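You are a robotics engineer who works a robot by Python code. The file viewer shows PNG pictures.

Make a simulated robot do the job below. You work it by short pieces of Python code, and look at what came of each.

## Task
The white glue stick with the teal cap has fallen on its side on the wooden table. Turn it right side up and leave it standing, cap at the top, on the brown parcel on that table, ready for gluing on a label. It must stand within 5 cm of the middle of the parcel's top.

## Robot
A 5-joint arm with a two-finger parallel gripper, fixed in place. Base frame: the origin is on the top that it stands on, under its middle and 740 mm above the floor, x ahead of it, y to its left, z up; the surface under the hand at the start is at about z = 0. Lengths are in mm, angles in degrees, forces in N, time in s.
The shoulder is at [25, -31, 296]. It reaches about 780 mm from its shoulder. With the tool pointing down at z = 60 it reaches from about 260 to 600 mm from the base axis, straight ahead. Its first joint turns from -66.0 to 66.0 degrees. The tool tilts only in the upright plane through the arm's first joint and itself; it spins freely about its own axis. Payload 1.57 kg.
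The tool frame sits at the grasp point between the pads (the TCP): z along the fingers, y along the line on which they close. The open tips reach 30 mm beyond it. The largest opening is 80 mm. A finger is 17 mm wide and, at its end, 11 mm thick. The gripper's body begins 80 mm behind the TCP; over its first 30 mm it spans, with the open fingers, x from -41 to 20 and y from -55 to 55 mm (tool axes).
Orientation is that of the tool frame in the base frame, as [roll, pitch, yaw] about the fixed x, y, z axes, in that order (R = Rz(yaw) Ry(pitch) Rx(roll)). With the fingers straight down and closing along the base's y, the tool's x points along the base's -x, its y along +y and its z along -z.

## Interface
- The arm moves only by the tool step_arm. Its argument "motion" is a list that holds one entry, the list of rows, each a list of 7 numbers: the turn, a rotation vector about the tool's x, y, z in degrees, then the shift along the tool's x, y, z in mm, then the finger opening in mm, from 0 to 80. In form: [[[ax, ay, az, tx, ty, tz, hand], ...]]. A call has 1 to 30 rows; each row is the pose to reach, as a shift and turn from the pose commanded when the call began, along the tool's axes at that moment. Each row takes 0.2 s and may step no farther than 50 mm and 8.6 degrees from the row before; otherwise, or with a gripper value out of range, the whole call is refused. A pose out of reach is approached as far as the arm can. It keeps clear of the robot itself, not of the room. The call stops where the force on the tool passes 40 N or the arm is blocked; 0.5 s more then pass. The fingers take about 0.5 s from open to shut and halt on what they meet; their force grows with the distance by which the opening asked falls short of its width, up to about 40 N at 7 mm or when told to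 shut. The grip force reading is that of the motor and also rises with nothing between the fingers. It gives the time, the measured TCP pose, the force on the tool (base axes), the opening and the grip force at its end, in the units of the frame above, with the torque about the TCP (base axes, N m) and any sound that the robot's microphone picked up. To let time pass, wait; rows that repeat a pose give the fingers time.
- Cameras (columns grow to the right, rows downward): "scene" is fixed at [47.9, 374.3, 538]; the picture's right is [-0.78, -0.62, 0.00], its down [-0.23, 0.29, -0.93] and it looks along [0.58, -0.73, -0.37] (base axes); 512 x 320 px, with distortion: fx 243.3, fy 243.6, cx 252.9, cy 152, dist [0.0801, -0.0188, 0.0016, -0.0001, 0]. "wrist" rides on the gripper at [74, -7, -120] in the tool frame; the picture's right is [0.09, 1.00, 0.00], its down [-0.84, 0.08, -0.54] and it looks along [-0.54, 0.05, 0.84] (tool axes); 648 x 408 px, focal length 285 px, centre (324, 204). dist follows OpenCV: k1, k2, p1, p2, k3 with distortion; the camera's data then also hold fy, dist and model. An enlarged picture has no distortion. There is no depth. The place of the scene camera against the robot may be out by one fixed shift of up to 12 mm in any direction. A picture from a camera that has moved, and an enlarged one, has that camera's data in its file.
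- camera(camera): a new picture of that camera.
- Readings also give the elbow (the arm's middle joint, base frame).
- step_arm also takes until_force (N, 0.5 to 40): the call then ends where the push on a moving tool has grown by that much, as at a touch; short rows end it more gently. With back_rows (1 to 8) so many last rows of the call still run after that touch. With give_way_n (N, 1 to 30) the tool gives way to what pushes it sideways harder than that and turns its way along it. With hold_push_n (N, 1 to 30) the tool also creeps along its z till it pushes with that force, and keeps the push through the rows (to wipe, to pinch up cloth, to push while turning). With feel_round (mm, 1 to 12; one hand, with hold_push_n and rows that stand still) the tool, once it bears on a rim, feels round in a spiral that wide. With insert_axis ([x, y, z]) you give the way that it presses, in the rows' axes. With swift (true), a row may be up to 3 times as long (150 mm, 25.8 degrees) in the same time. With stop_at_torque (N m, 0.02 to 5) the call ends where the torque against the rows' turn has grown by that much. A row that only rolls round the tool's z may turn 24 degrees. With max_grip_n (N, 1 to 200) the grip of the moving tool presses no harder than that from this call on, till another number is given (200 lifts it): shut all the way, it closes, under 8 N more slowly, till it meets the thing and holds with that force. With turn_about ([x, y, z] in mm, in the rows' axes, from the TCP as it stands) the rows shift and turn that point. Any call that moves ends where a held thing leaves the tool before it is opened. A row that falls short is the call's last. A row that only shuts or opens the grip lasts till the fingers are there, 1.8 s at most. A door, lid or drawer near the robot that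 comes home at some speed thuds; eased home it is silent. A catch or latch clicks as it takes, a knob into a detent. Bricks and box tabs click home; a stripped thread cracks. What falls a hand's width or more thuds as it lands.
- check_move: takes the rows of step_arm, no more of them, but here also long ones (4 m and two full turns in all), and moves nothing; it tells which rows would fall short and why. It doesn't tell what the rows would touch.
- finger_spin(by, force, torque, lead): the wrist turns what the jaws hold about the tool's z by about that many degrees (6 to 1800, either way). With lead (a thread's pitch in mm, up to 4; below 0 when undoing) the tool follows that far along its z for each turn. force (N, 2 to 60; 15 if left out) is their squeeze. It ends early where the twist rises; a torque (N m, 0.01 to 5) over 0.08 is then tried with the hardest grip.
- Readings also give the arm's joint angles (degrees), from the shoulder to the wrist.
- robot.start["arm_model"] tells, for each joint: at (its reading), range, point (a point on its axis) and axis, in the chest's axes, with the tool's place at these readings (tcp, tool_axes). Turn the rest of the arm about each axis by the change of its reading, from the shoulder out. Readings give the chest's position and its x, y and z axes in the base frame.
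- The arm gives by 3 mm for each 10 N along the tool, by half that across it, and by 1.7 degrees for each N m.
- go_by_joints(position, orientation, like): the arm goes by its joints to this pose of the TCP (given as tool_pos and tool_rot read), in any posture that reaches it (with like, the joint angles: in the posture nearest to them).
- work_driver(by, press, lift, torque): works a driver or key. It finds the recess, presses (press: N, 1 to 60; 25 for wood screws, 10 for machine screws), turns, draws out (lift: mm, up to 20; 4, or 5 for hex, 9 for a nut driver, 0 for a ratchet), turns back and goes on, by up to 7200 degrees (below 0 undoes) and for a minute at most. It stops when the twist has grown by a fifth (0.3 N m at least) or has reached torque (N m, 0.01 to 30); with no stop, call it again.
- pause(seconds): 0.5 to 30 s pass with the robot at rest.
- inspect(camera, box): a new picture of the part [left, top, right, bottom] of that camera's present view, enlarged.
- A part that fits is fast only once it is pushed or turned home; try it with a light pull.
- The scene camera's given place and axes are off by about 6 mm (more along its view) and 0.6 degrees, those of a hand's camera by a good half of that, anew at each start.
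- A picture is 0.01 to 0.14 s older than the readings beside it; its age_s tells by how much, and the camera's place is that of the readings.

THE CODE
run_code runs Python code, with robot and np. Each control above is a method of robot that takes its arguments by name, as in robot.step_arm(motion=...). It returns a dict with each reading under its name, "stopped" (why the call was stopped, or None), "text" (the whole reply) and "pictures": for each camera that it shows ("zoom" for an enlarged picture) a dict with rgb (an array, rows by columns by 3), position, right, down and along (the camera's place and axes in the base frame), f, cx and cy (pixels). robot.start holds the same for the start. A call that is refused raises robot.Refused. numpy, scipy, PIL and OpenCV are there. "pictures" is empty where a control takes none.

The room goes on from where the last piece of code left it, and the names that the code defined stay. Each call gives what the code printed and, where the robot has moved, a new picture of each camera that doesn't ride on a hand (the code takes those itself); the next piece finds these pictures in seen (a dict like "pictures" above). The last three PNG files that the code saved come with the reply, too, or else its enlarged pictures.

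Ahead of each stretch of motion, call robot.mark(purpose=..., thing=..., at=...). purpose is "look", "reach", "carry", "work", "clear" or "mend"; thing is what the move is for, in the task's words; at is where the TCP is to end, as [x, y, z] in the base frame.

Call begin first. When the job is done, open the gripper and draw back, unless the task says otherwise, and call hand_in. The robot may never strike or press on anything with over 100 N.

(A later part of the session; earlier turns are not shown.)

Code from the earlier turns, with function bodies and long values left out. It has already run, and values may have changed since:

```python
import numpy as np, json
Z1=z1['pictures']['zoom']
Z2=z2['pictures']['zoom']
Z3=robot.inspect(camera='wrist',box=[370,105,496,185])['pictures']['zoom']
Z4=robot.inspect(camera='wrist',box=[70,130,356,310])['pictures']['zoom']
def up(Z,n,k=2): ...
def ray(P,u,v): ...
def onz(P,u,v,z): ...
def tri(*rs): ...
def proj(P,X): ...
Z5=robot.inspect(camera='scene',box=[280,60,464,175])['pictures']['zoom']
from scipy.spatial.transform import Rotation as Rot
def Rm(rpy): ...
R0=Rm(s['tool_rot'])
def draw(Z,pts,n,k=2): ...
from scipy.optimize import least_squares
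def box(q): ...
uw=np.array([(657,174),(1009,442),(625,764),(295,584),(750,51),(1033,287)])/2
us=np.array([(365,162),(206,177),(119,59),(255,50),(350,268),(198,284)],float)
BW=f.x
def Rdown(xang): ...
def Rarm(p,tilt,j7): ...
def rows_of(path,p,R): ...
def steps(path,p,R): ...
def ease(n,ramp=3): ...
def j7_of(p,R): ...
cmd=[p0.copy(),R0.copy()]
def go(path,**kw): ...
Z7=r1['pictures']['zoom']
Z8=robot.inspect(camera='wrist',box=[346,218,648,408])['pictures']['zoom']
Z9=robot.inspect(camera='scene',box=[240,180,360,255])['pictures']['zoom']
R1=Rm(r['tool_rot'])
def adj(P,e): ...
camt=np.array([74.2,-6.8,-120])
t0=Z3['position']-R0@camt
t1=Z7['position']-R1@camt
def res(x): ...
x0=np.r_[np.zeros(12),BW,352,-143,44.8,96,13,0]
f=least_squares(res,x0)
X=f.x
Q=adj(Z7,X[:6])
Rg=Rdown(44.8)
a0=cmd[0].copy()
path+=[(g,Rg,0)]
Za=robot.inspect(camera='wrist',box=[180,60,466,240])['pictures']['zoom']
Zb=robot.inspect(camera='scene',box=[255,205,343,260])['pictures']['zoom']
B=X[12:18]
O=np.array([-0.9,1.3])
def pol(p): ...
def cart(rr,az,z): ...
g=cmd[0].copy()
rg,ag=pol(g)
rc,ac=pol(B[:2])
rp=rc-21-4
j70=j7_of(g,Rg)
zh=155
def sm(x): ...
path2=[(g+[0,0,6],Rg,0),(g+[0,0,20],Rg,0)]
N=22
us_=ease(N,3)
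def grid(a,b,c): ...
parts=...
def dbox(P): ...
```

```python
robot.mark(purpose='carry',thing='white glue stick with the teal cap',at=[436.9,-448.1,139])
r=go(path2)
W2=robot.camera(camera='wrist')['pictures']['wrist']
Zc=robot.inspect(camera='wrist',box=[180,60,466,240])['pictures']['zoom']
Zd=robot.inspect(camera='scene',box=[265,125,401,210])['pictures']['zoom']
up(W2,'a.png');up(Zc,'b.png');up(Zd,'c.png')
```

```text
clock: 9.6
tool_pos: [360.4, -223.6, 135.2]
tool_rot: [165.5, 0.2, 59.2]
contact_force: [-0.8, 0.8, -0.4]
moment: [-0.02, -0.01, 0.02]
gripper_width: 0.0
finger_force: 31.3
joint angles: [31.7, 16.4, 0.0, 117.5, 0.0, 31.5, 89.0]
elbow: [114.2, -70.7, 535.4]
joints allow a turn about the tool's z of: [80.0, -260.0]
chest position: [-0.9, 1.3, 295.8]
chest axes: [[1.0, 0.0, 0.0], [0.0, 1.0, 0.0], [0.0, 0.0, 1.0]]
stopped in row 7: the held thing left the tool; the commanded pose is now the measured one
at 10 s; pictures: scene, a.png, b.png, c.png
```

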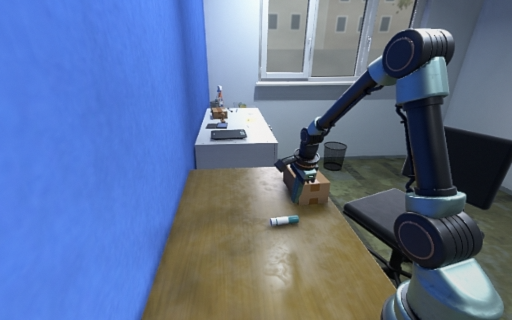

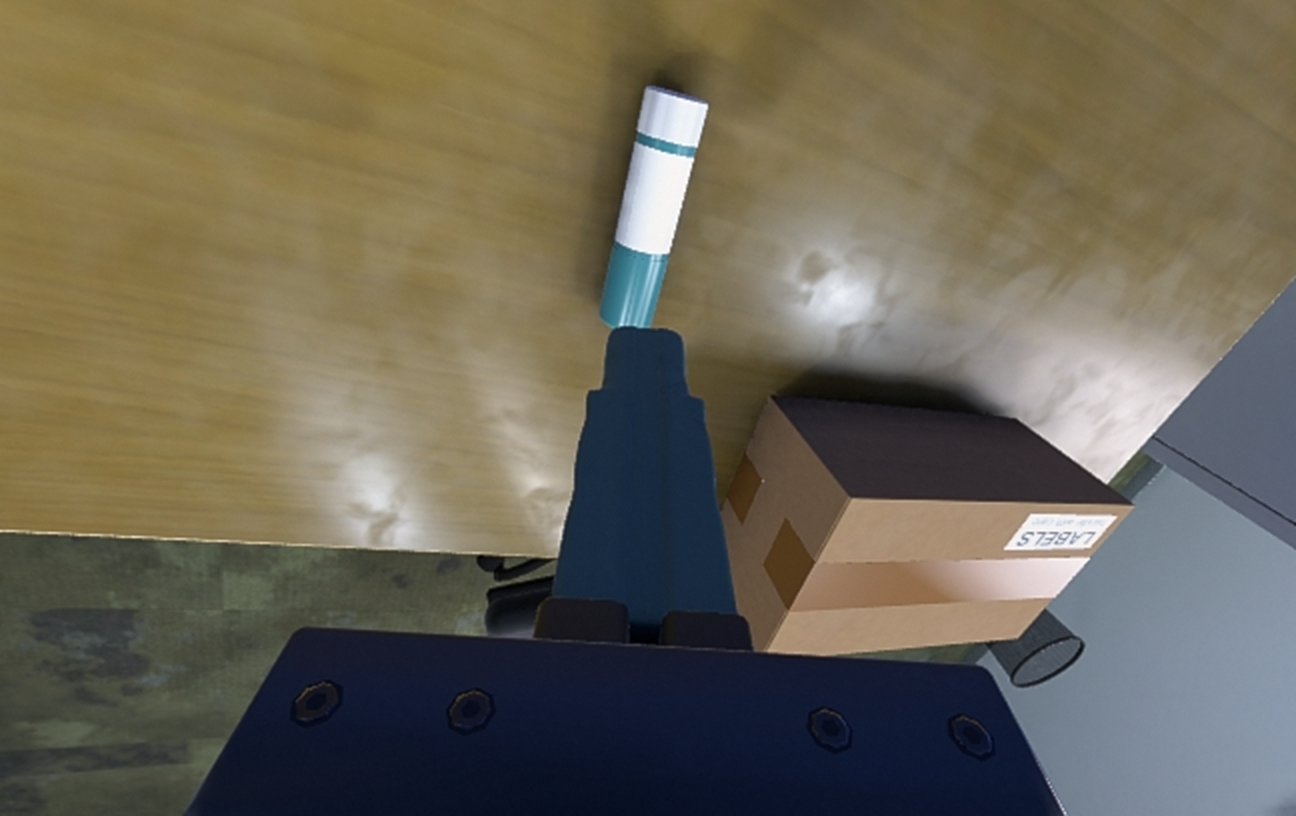

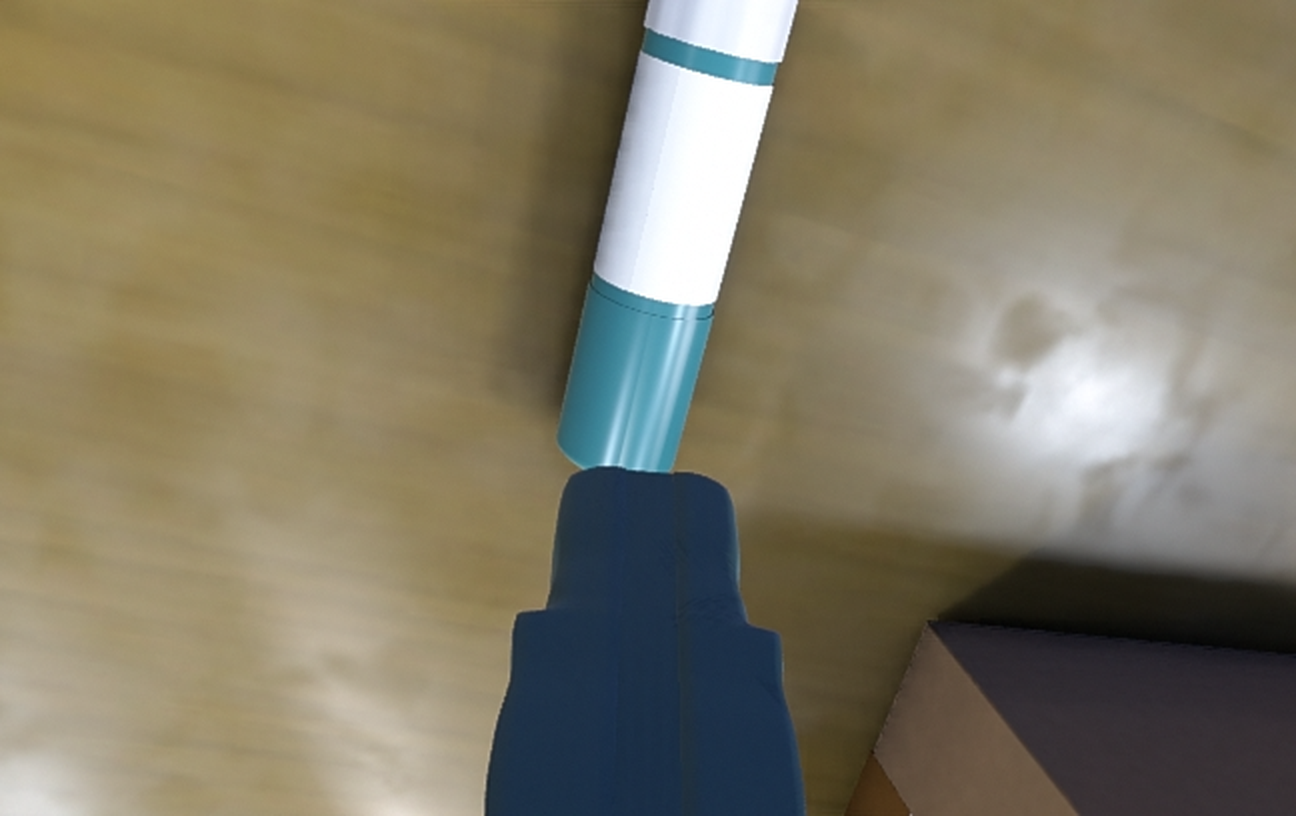

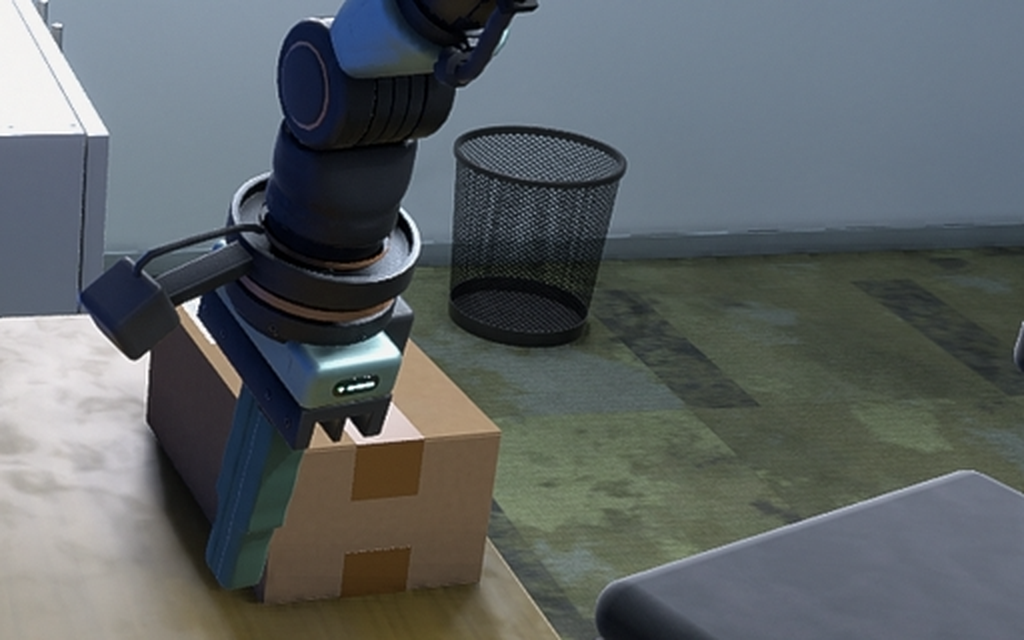

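```python
Ze=robot.inspect(camera='wrist',box=[200,25,446,180])['pictures']['zoom']
Zf=robot.inspect(camera='scene',box=[250,199,320,243])['pictures']['zoom']
tg=Za['position']-Rg@camt;print('tcp at grasp',tg)
Qa=adj(Za,X[:6]);Qb=adj(Zb,X[6:12])
P,e=tri(ray(Qa,686/2,143/2),ray(Qb,313/2,432/2));print('base end at grasp',P,e,Rg.T@(P-tg))
print('diam',np.hypot(804-569,161-131)/2/Qa['f']*((P-Qa['position'])@Qa['along']))
pts=[('',tg+Rg@np.array([a,b,30])) for a in(-8.5,8.5) for b in(-23,-12,12)]
draw(Qb,pts,'c.png');up(Ze,'a.png');up(Zf,'b.png')
```

```text
tcp at grasp [ 316.94 -176.01   34.8 ]
base end at grasp [ 352.58 -140.19   13.55] [0.8150910403473315, 0.8150910403472448] [50.53 -0.31 21.25]
diam 24.66842671658856
at 11 s; pictures: c.png, a.png, b.png
```

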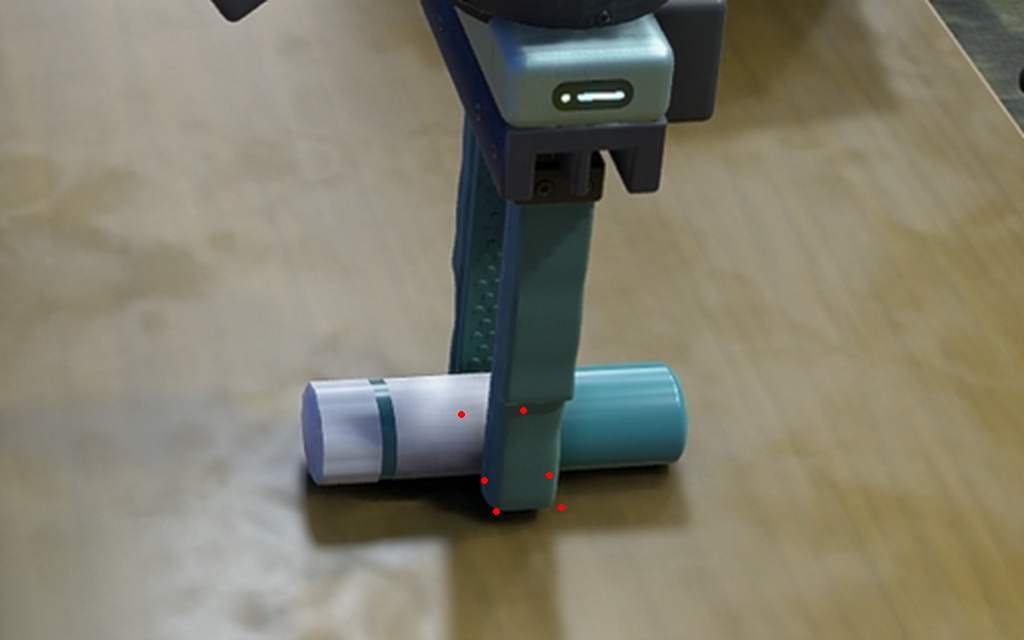

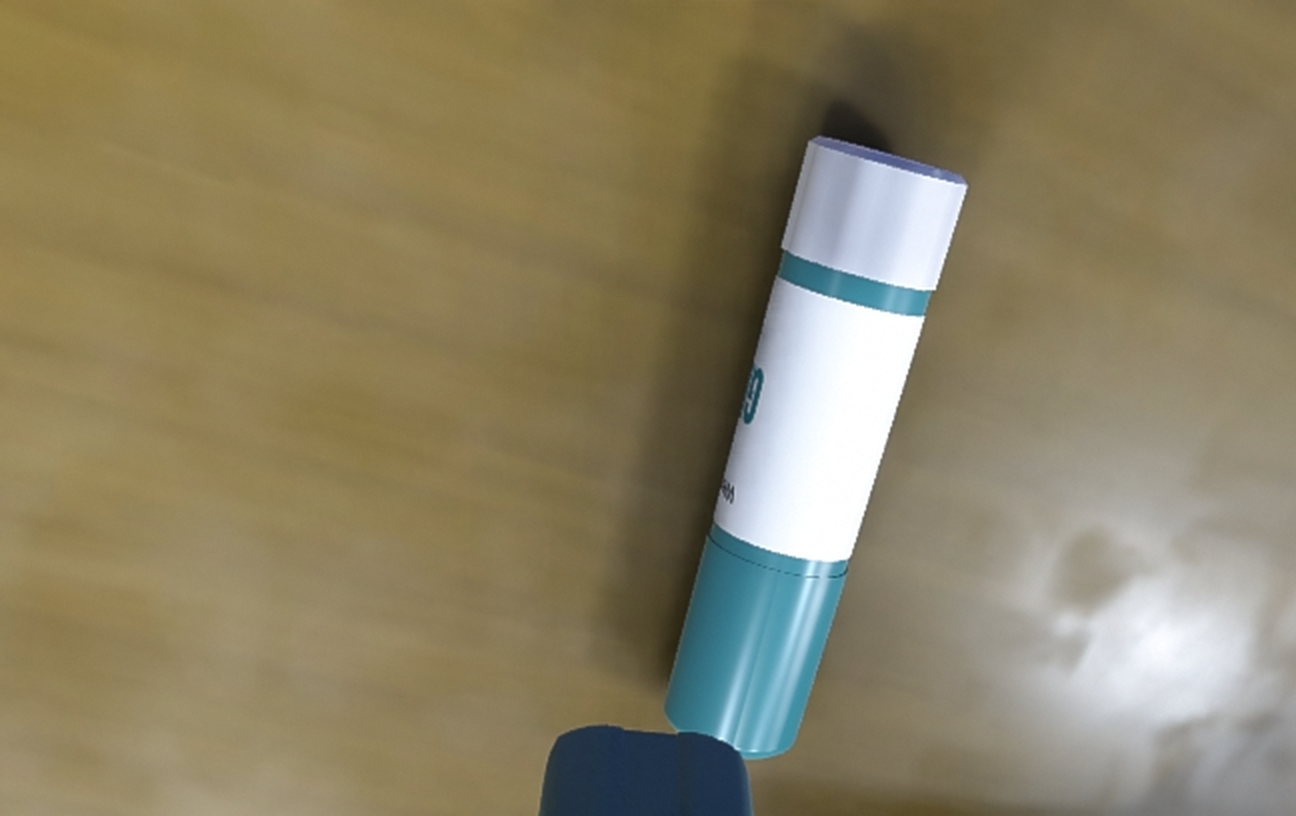

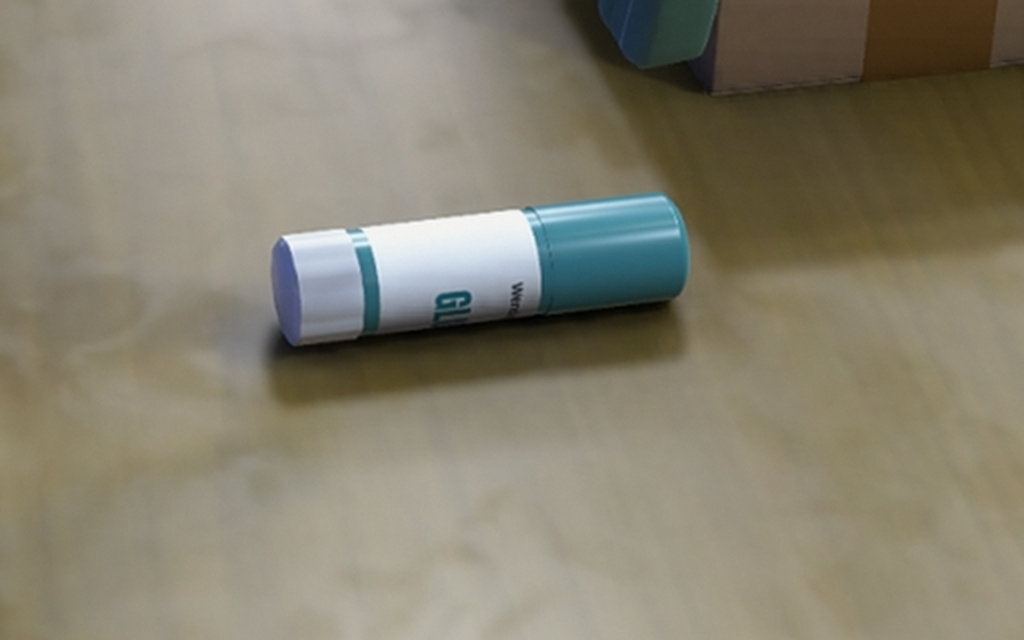

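```python
import time
Zg=robot.inspect(camera='wrist',box=[200,25,446,180])['pictures']['zoom']
time.sleep(1.0)
Zh=robot.inspect(camera='wrist',box=[200,25,446,180])['pictures']['zoom']
Zi=robot.inspect(camera='scene',box=[250,199,320,243])['pictures']['zoom']
def tealc(Z):
    a=Z['rgb'].astype(int);m=(a[...,1]-a[...,0]>35)&(a[...,2]-a[...,0]>35)&(a[...,1]>90);v,u=np.nonzero(m);return u.mean(),v.mean(),m.sum()
print(tealc(Ze),tealc(Zg),tealc(Zh))
up(Zh,'a.png');up(Zi,'b.png')
```

```text
(np.float64(383.74434051782566), np.float64(301.2533550223668), np.int64(7377)) (np.float64(383.5785858585859), np.float64(301.0940067340067), np.int64(7425)) (np.float64(383.6065463362069), np.float64(301.09011314655174), np.int64(7424))
at 11 s; pictures: a.png, b.png
```

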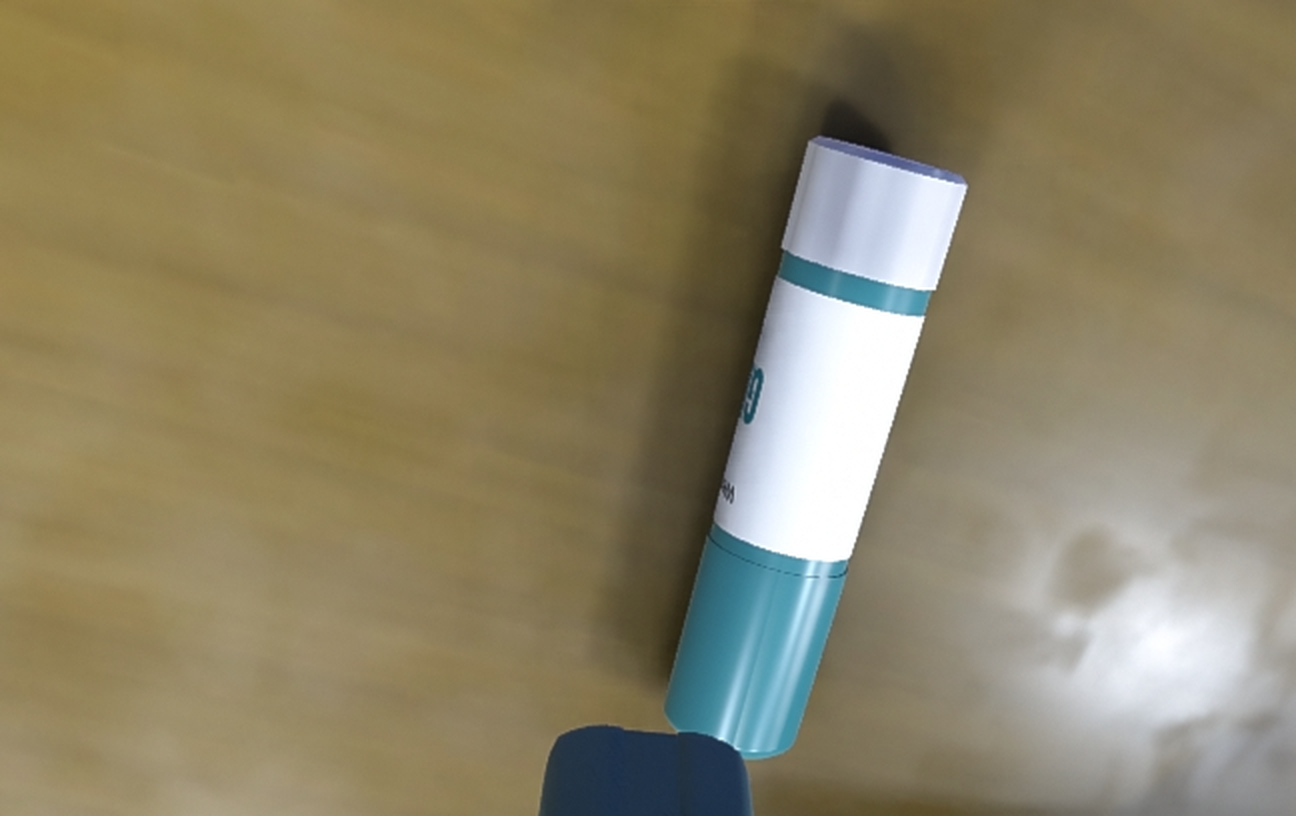

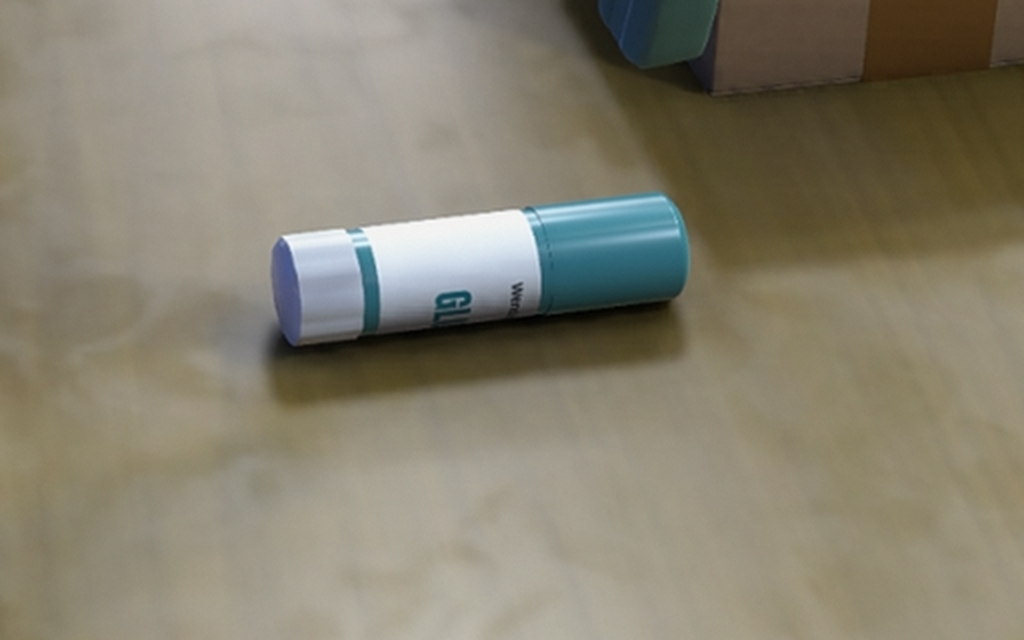

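```python
Qw=adj(Zh,X[:6]);Qs=adj(Zi,X[6:12])
bs,e1=tri(ray(Qw,888/2,162/2),ray(Qs,286/2,291/2));cp,e2=tri(ray(Qw,729/2,732/2),ray(Qs,675/2,245/2))
print(bs,e1,cp,e2,np.linalg.norm(bs-cp))
bw=onz(Qw,888/2,162/2,12.9);cw=onz(Qw,729/2,732/2,12.9);print(bw,cw,np.linalg.norm(bw-cw))
print(onz(Qs,286/2,291/2,12.9),onz(Qs,675/2,245/2,12.9))
ang=np.degrees(np.arctan2(*(bw-cw)[[1,0]]));print(ang)
g2=bw+(cw-bw)/np.linalg.norm(cw-bw)*48;g2[2]=31.8;Rg2=Rdown(ang);print(g2,dbox(g2[None]))
a0,Ra=cmd[0].copy(),cmd[1].copy()
tilt0=np.degrees(np.arccos(-Ra[2,2]));j7a=Rot.from_matrix(Rarm(a0,tilt0,0).T@Ra).as_rotvec(degrees=True);print(tilt0,j7a)
j7b=j7_of(g2,Rg2);print(j7b)
path3=[]
for u in ease(11,3):
    k=sm(u/0.62)
    q=a0+(g2-a0)*k;q[2]=a0[2]+(g2[2]+4-a0[2])*u
    path3.append((q,Rarm(q,tilt0*(1-k),j7a[2]+(j7b-j7a[2])*k),52));print(q)
print(steps(path3,*cmd),robot.check_move(motion=[rows_of(path3,*cmd)])['text'])
```

```text
[ 444.99 -206.12   12.56] [0.5941176467098371, 0.5941176467098772] [ 384.58 -281.32   11.63] [0.23679243389421967, 0.23679243389420346] 96.45694703748006
[ 444.34 -206.27   12.9 ] [ 384.34 -280.75   12.9 ] 95.6365224780706
[ 445.32 -205.57   12.9 ] [ 383.91 -279.5    12.9 ]
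51.145011665759206
[ 414.22 -243.65   31.8 ] 112.90368038570881
14.501349674656531 [-0.06  0.06 88.88]
98.31114169757409
[ 360.8  -223.75  132.09]
[ 363.72 -224.84  125.88]
[ 372.19 -227.99  116.56]
[ 387.64 -233.75  104.14]
[ 402.98 -239.46   91.71]
[ 412.92 -243.17   79.29]
[ 414.22 -243.65   66.86]
[ 414.22 -243.65   54.44]
[ 414.22 -243.65   45.12]
[ 414.22 -243.65   38.91]
[ 414.22 -243.65   35.8 ]
[20.64  4.76] every row is in reach
at 11 s; pictures: scene
```

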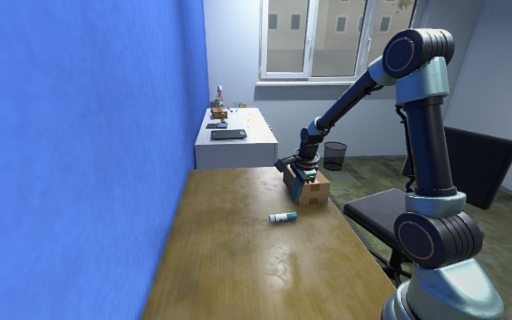

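```python
a0=(cmd[0]+Zh['position']-Ra@camt)/2;print(a0);cmd[0]=a0.copy();g2[2]=31.5
path3=[]
for u in ease(12,3):
    k=sm(u/0.58)
    q=a0+(g2-a0)*k;q[2]=a0[2]+(g2[2]-a0[2])*(1-(1-u)**1.15)
    path3.append((q,Rarm(q,tilt0*(1-k),j7a[2]+(j7b-j7a[2])*k),52))
path3.append((g2,path3[-1][1],0))
robot.mark(purpose='mend',thing='white glue stick with the teal cap',at=g2.tolist())
r=go(path3,max_grip_n=200)
Za2=robot.inspect(camera='wrist',box=[180,60,466,240])['pictures']['zoom']
Zb2=robot.inspect(camera='scene',box=[240,182,328,237])['pictures']['zoom']
up(Za2,'a.png');up(Zb2,'b.png')
```

```text
[ 360.43 -223.12  135.74]
clock: 13.9
tool_pos: [413.9, -245.5, 30.7]
tool_rot: [180.0, 0.0, 51.0]
contact_force: [-0.2, 0.6, 0.5]
moment: [0.03, -0.01, -0.02]
gripper_width: 22.8
finger_force: 39.8
joint angles: [30.6, 49.5, 0.0, 85.9, 0.0, 44.6, 98.4]
elbow: [213.7, -129.5, 445.7]
joints allow a turn about the tool's z of: [70.0, -270.0]
chest position: [-0.9, 1.3, 295.8]
chest axes: [[1.0, 0.0, 0.0], [0.0, 1.0, 0.0], [0.0, 0.0, 1.0]]
at 14 s; pictures: scene, a.png, b.png
```

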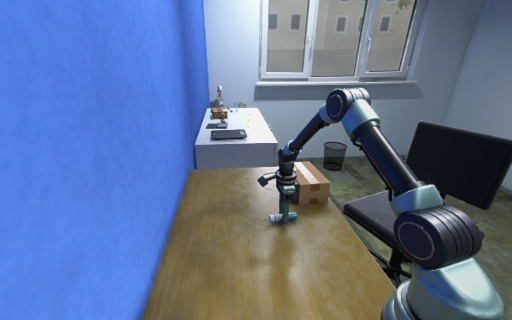

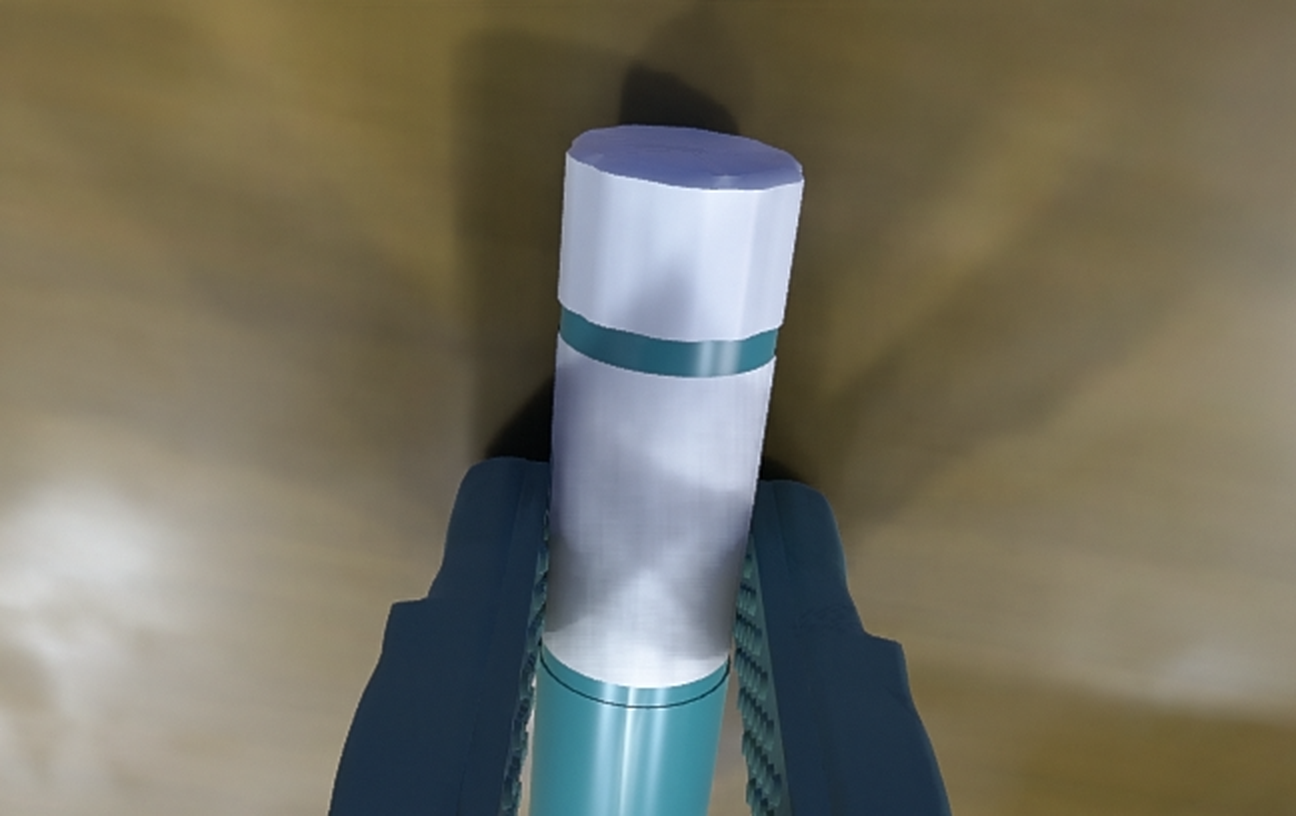

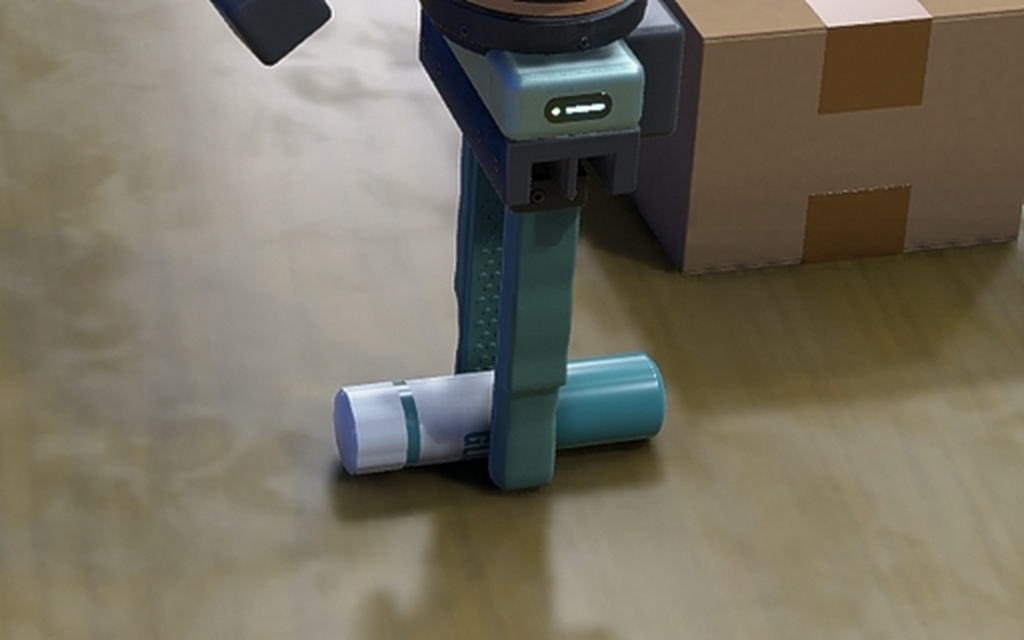

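```python
print(Za2['position']-cmd[1]@camt)
cmd[0]=np.array([414.0,-244.4,31.2]);g=cmd[0].copy();Rg=cmd[1].copy()
robot.mark(purpose='carry',thing='white glue stick with the teal cap',at=[437,-448,138])
r=go([(g+[0,0,d],Rg,0) for d in (4,12,23,34,42)])
Za3=robot.inspect(camera='wrist',box=[180,60,466,240])['pictures']['zoom']
up(Za3,'a.png')
```

```text
[ 413.75 -244.35   32.2 ]
clock: 15.3
tool_pos: [414.7, -244.5, 73.7]
tool_rot: [180.0, 0.0, 51.0]
contact_force: [0.2, 0.4, 0.0]
moment: [0.01, 0.0, -0.04]
gripper_width: 22.8
finger_force: 39.4
joint angles: [30.6, 43.6, 0.0, 86.8, 0.0, 49.6, 98.4]
elbow: [202.9, -118.7, 465.2]
joints allow a turn about the tool's z of: [70.0, -270.0]
chest position: [-0.9, 1.3, 295.8]
chest axes: [[1.0, 0.0, 0.0], [0.0, 1.0, 0.0], [0.0, 0.0, 1.0]]
at 15 s; pictures: scene, a.png
```

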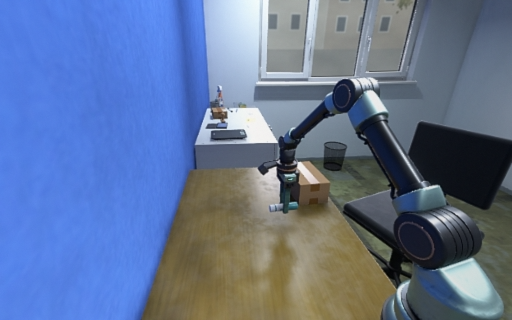

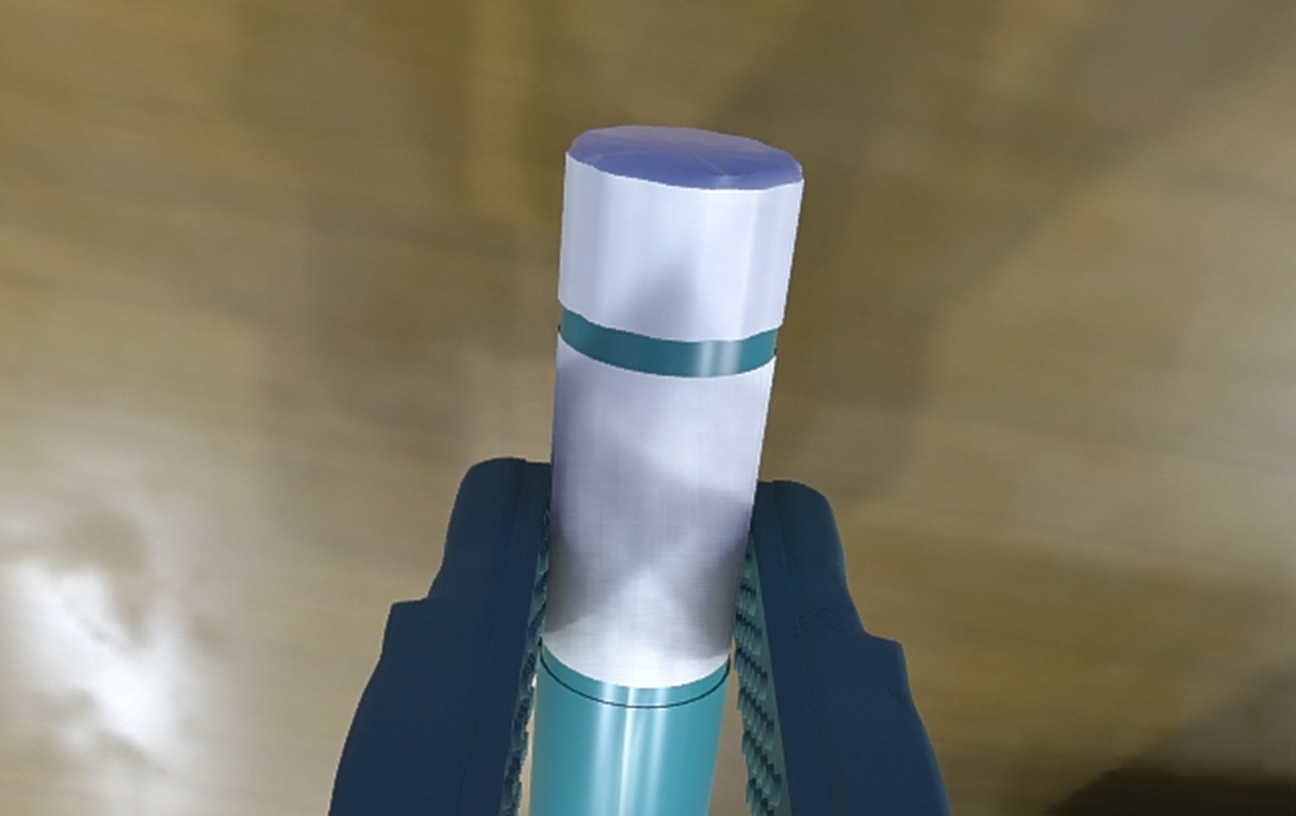

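```python
cmd[0]=np.array([414.2,-244.5,73.5]);g=cmd[0].copy()
rg,ag=pol(g);rp=rc-19-5;j70=j7_of(g,Rg);zh=152
path2=[];N=22
for i,u in enumerate(ease(N,4)):
    t=(i+1)/N;tilt=90*u
    z=np.interp(t,[0,.045,.1,.2,.3,.4,.5,.6,.7,.8,.9,1],[73.5,81,98,130,157,175,184,186,182,174,162,zh])
    q=cart(rg+(rp-rg)*np.sin(np.pi/2*u),ag+(ac-ag)*u,z)
    path2.append((q,Rarm(q,tilt,j70*(1-u)),0))
cl={k:[round(dbox(q+v@Rq.T)) for q,Rq,h in path2] for k,v in parts.items()};print(cl)
ck=robot.check_move(motion=[rows_of(path2,*cmd)])['text'];print(ck,steps(path2,*cmd))
if 'every row is in reach' in ck and min(cl['stick'])>=10 and all(min(v)>=28 for k,v in cl.items() if k!='stick'):
    r=go(path2)
    W2=robot.camera(camera='wrist')['pictures']['wrist']
    Zd=robot.inspect(camera='scene',box=[265,125,401,210])['pictures']['zoom']
    up(W2,'a.png');up(Zd,'c.png')
```

```text
{'stick': [67, 60, 50, 38, 33, 33, 43, 54, 62, 64, 64, 57, 48, 39, 33, 31, 28, 26, 23, 19, 16, 13], 'fing': [85, 81, 77, 73, 68, 60, 51, 49, 52, 53, 54, 55, 58, 60, 61, 62, 63, 64, 62, 60, 58, 55], 'body': [83, 96, 110, 123, 132, 139, 142, 141, 138, 131, 123, 114, 106, 97, 89, 80, 73, 65, 58, 52, 47, 42], 'wrist': [126, 139, 153, 167, 177, 183, 186, 187, 185, 178, 168, 155, 143, 130, 117, 104, 91, 79, 69, 59, 51, 46], 'cam': [166, 173, 182, 189, 194, 195, 192, 186, 179, 170, 160, 145, 129, 109, 90, 74, 59, 46, 38, 34, 31, 30]}
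every row is in reach [19.62  7.31]
clock: 20.2
tool_pos: [436.3, -447.6, 151.5]
tool_rot: [152.5, 89.8, 106.7]
contact_force: [-0.3, -0.9, -0.8]
moment: [0.02, 0.03, 0.02]
gripper_width: 22.8
finger_force: 40.4
joint angles: [45.7, 56.2, 0.0, 100.1, 0.0, -66.2, 0.1]
elbow: [187.1, -191.4, 418.1]
joints allow a turn about the tool's z of: [170.0, -170.0]
chest position: [-0.9, 1.3, 295.8]
chest axes: [[1.0, 0.0, 0.0], [0.0, 1.0, 0.0], [0.0, 0.0, 1.0]]
at 20 s; pictures: scene, a.png, c.png
```

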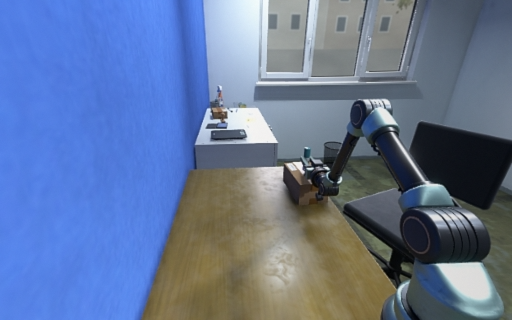

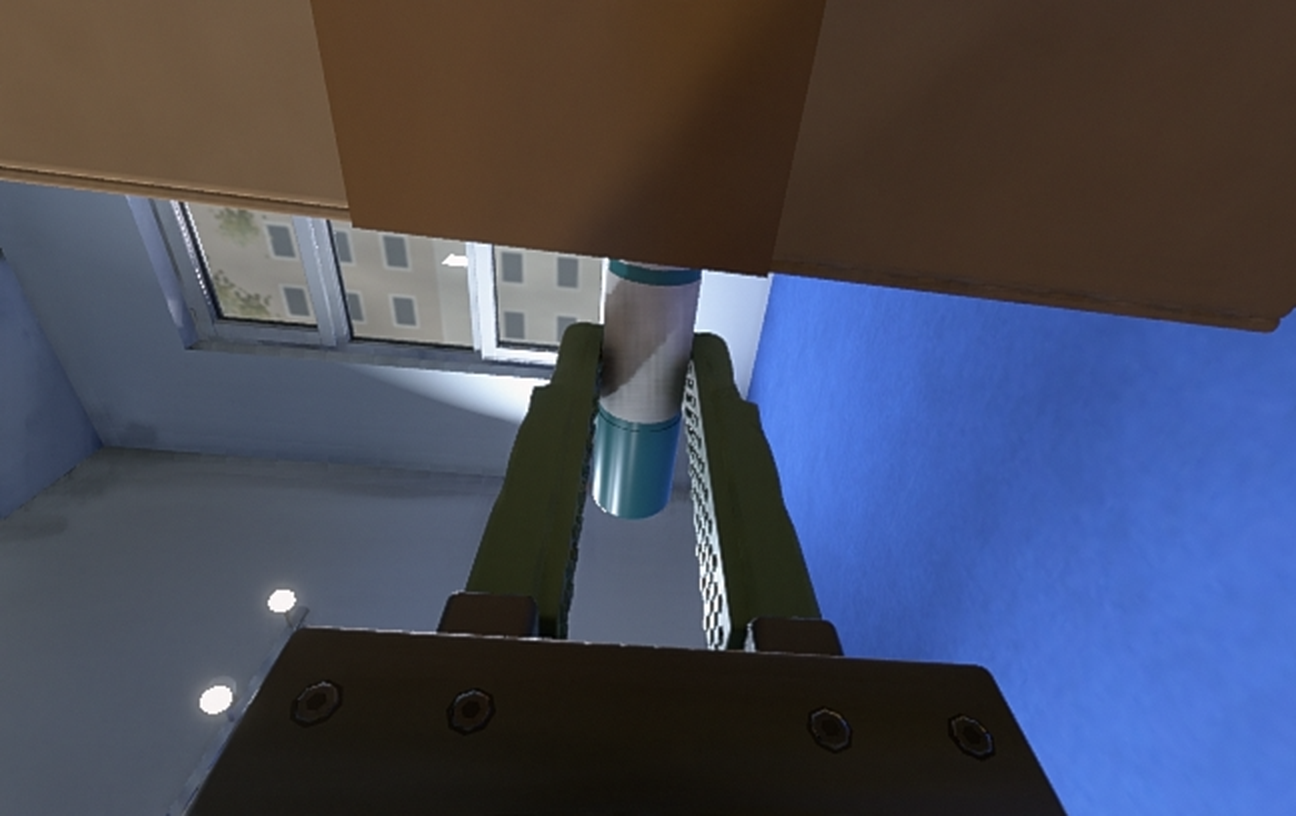

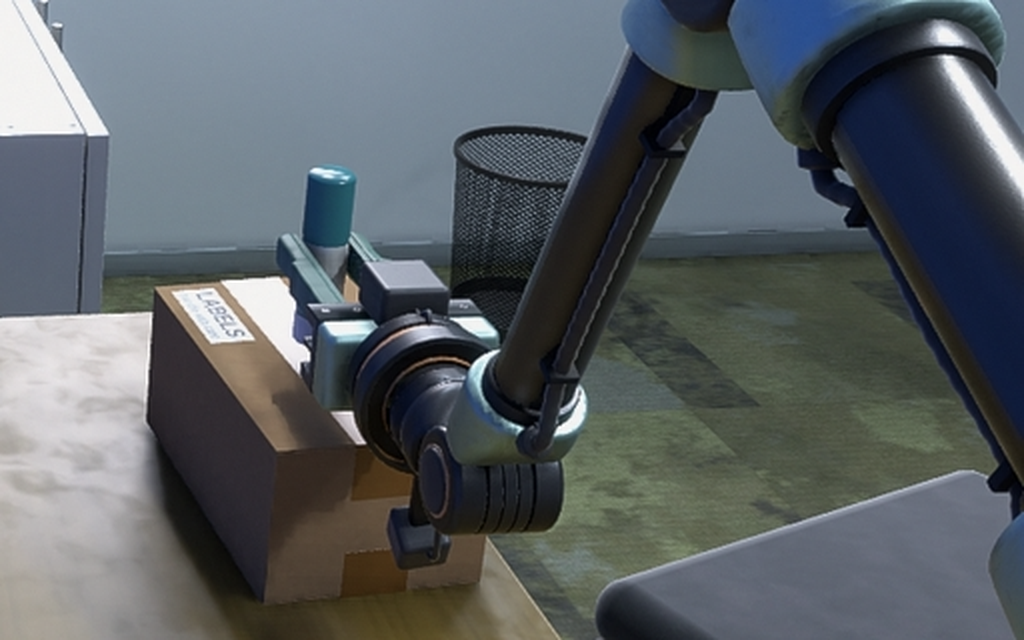

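```python
h=cmd[0].copy();Rp=cmd[1].copy()
r=go([(h-[0,0,d],Rp,0) for d in (4,8,10.5,12,13.5,15,16.5,18,19.5)],until_force=2.5)
Zj=robot.inspect(camera='wrist',box=[180,90,466,270])['pictures']['zoom']
Zd=robot.inspect(camera='scene',box=[265,135,377,205])['pictures']['zoom']
up(Zj,'a.png');up(Zd,'c.png')
```

```text
clock: 22.1
tool_pos: [437.7, -449.2, 139.0]
tool_rot: [147.1, 89.9, 101.3]
contact_force: [-0.2, -0.2, 1.0]
moment: [0.01, -0.01, -0.01]
gripper_width: 22.8
finger_force: 40.2
joint angles: [45.7, 58.6, 0.0, 98.7, 0.0, -67.3, 0.0]
elbow: [189.2, -194.0, 408.6]
joints allow a turn about the tool's z of: [170.0, -170.0]
chest position: [-0.9, 1.3, 295.8]
chest axes: [[1.0, 0.0, 0.0], [0.0, 1.0, 0.0], [0.0, 0.0, 1.0]]
stopped in row 7: the force on the tool changed by as much as was asked; the commanded pose now lies on the row's line, as far along as the tool got
at 22 s; pictures: scene, a.png, c.png
```

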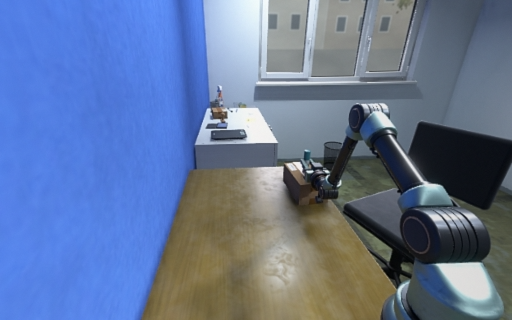

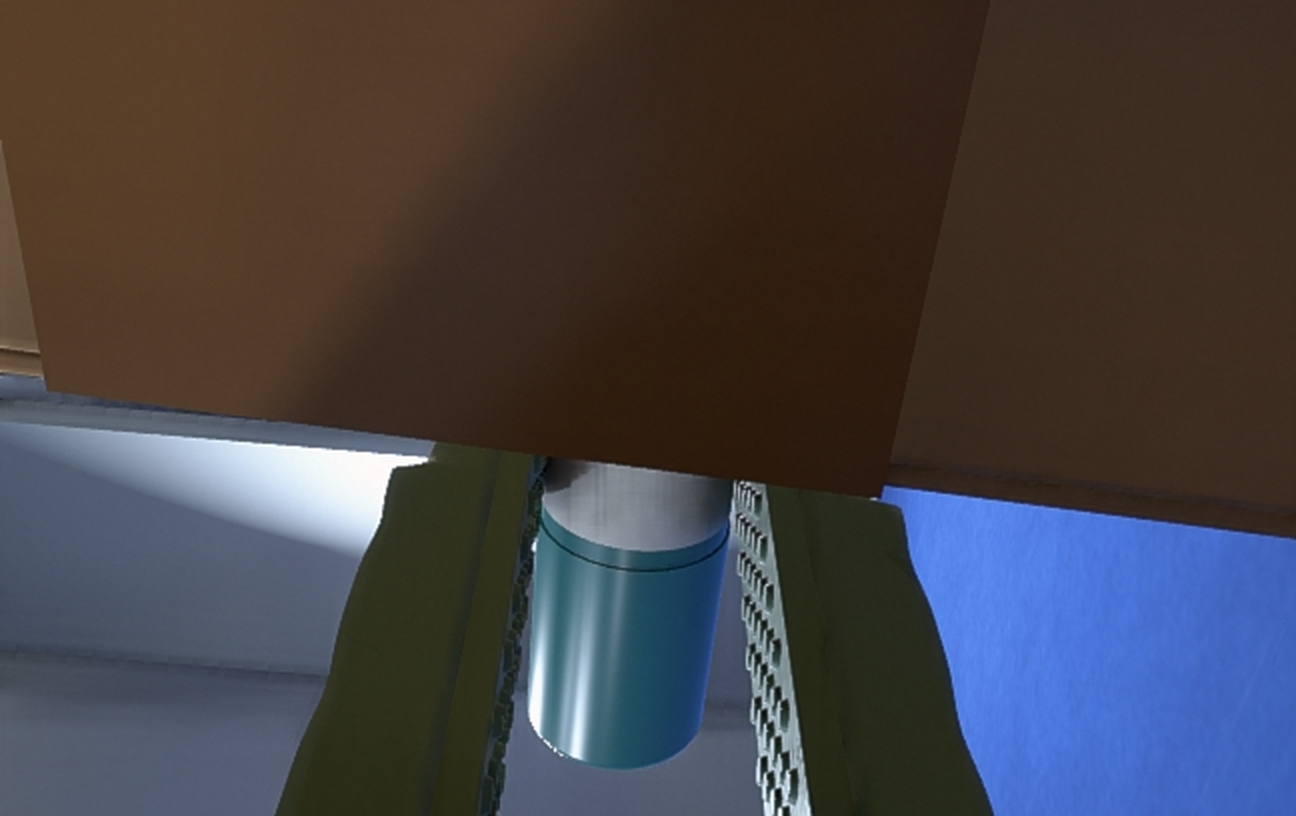

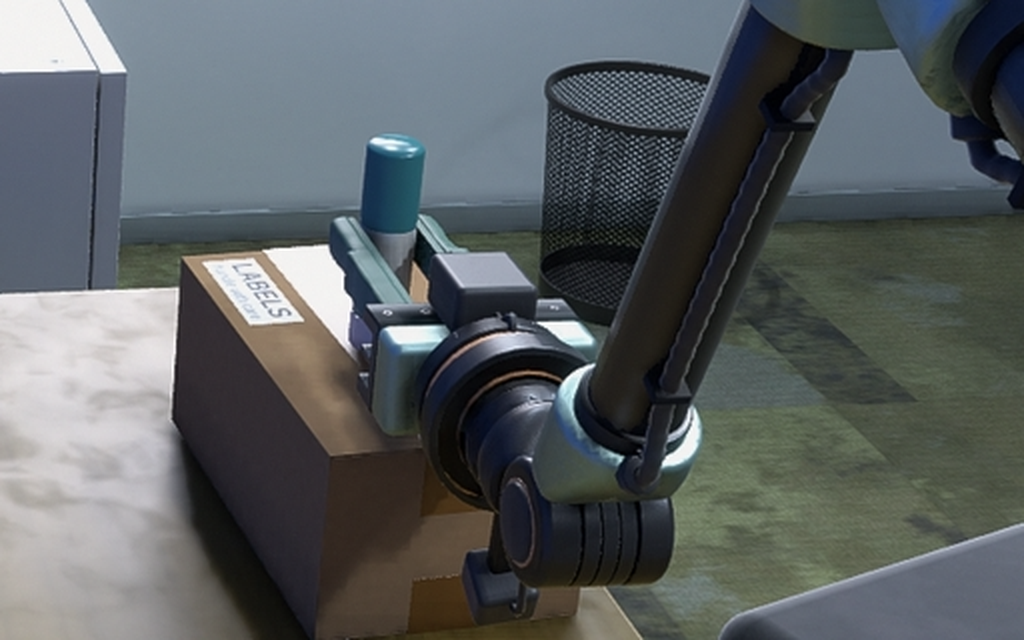

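```python
cmd[:]=[np.array([h[0],h[1],138.5]),Rp];c=cmd[0].copy();zt=Rp[:,2]
path4=[(c,Rp,28),(c,Rp,38),(c,Rp,56)]+[(c-zt*b+[0,0,u],Rp,o) for b,u,o in[(6,0,66),(18,2,72),(35,7,72),(52,17,72),(66,30,72),(76,42,72),(80,48,72)]]
ck=robot.check_move(motion=[rows_of(path4,*cmd)])['text'];print(ck)
if 'every row is in reach' in ck:
    robot.mark(purpose='clear',thing='white glue stick with the teal cap',at=path4[-1][0].tolist())
    r=go(path4)
    W3=robot.camera(camera='wrist')['pictures']['wrist']
    Zd=robot.inspect(camera='scene',box=[265,135,377,205])['pictures']['zoom']
    up(W3,'a.png');draw(adj(Zd,X[6:12]),[('',q+[0,0,X[23]]) for q in box(B)],'c.png')
```

```text
every row is in reach
clock: 25.2
tool_pos: [382.7, -390.0, 188.2]
tool_rot: [161.4, 89.9, 115.8]
contact_force: [0.1, -0.7, -0.6]
moment: [0.0, 0.0, -0.02]
gripper_width: 72.2
finger_force: 0.0
joint angles: [45.5, 41.6, 0.0, 123.0, 0.0, -74.4, 0.0]
elbow: [157.8, -164.2, 471.4]
joints allow a turn about the tool's z of: [170.0, -170.0]
chest position: [-0.9, 1.3, 295.8]
chest axes: [[1.0, 0.0, 0.0], [0.0, 1.0, 0.0], [0.0, 0.0, 1.0]]
at 25 s; pictures: scene, a.png, c.png
```

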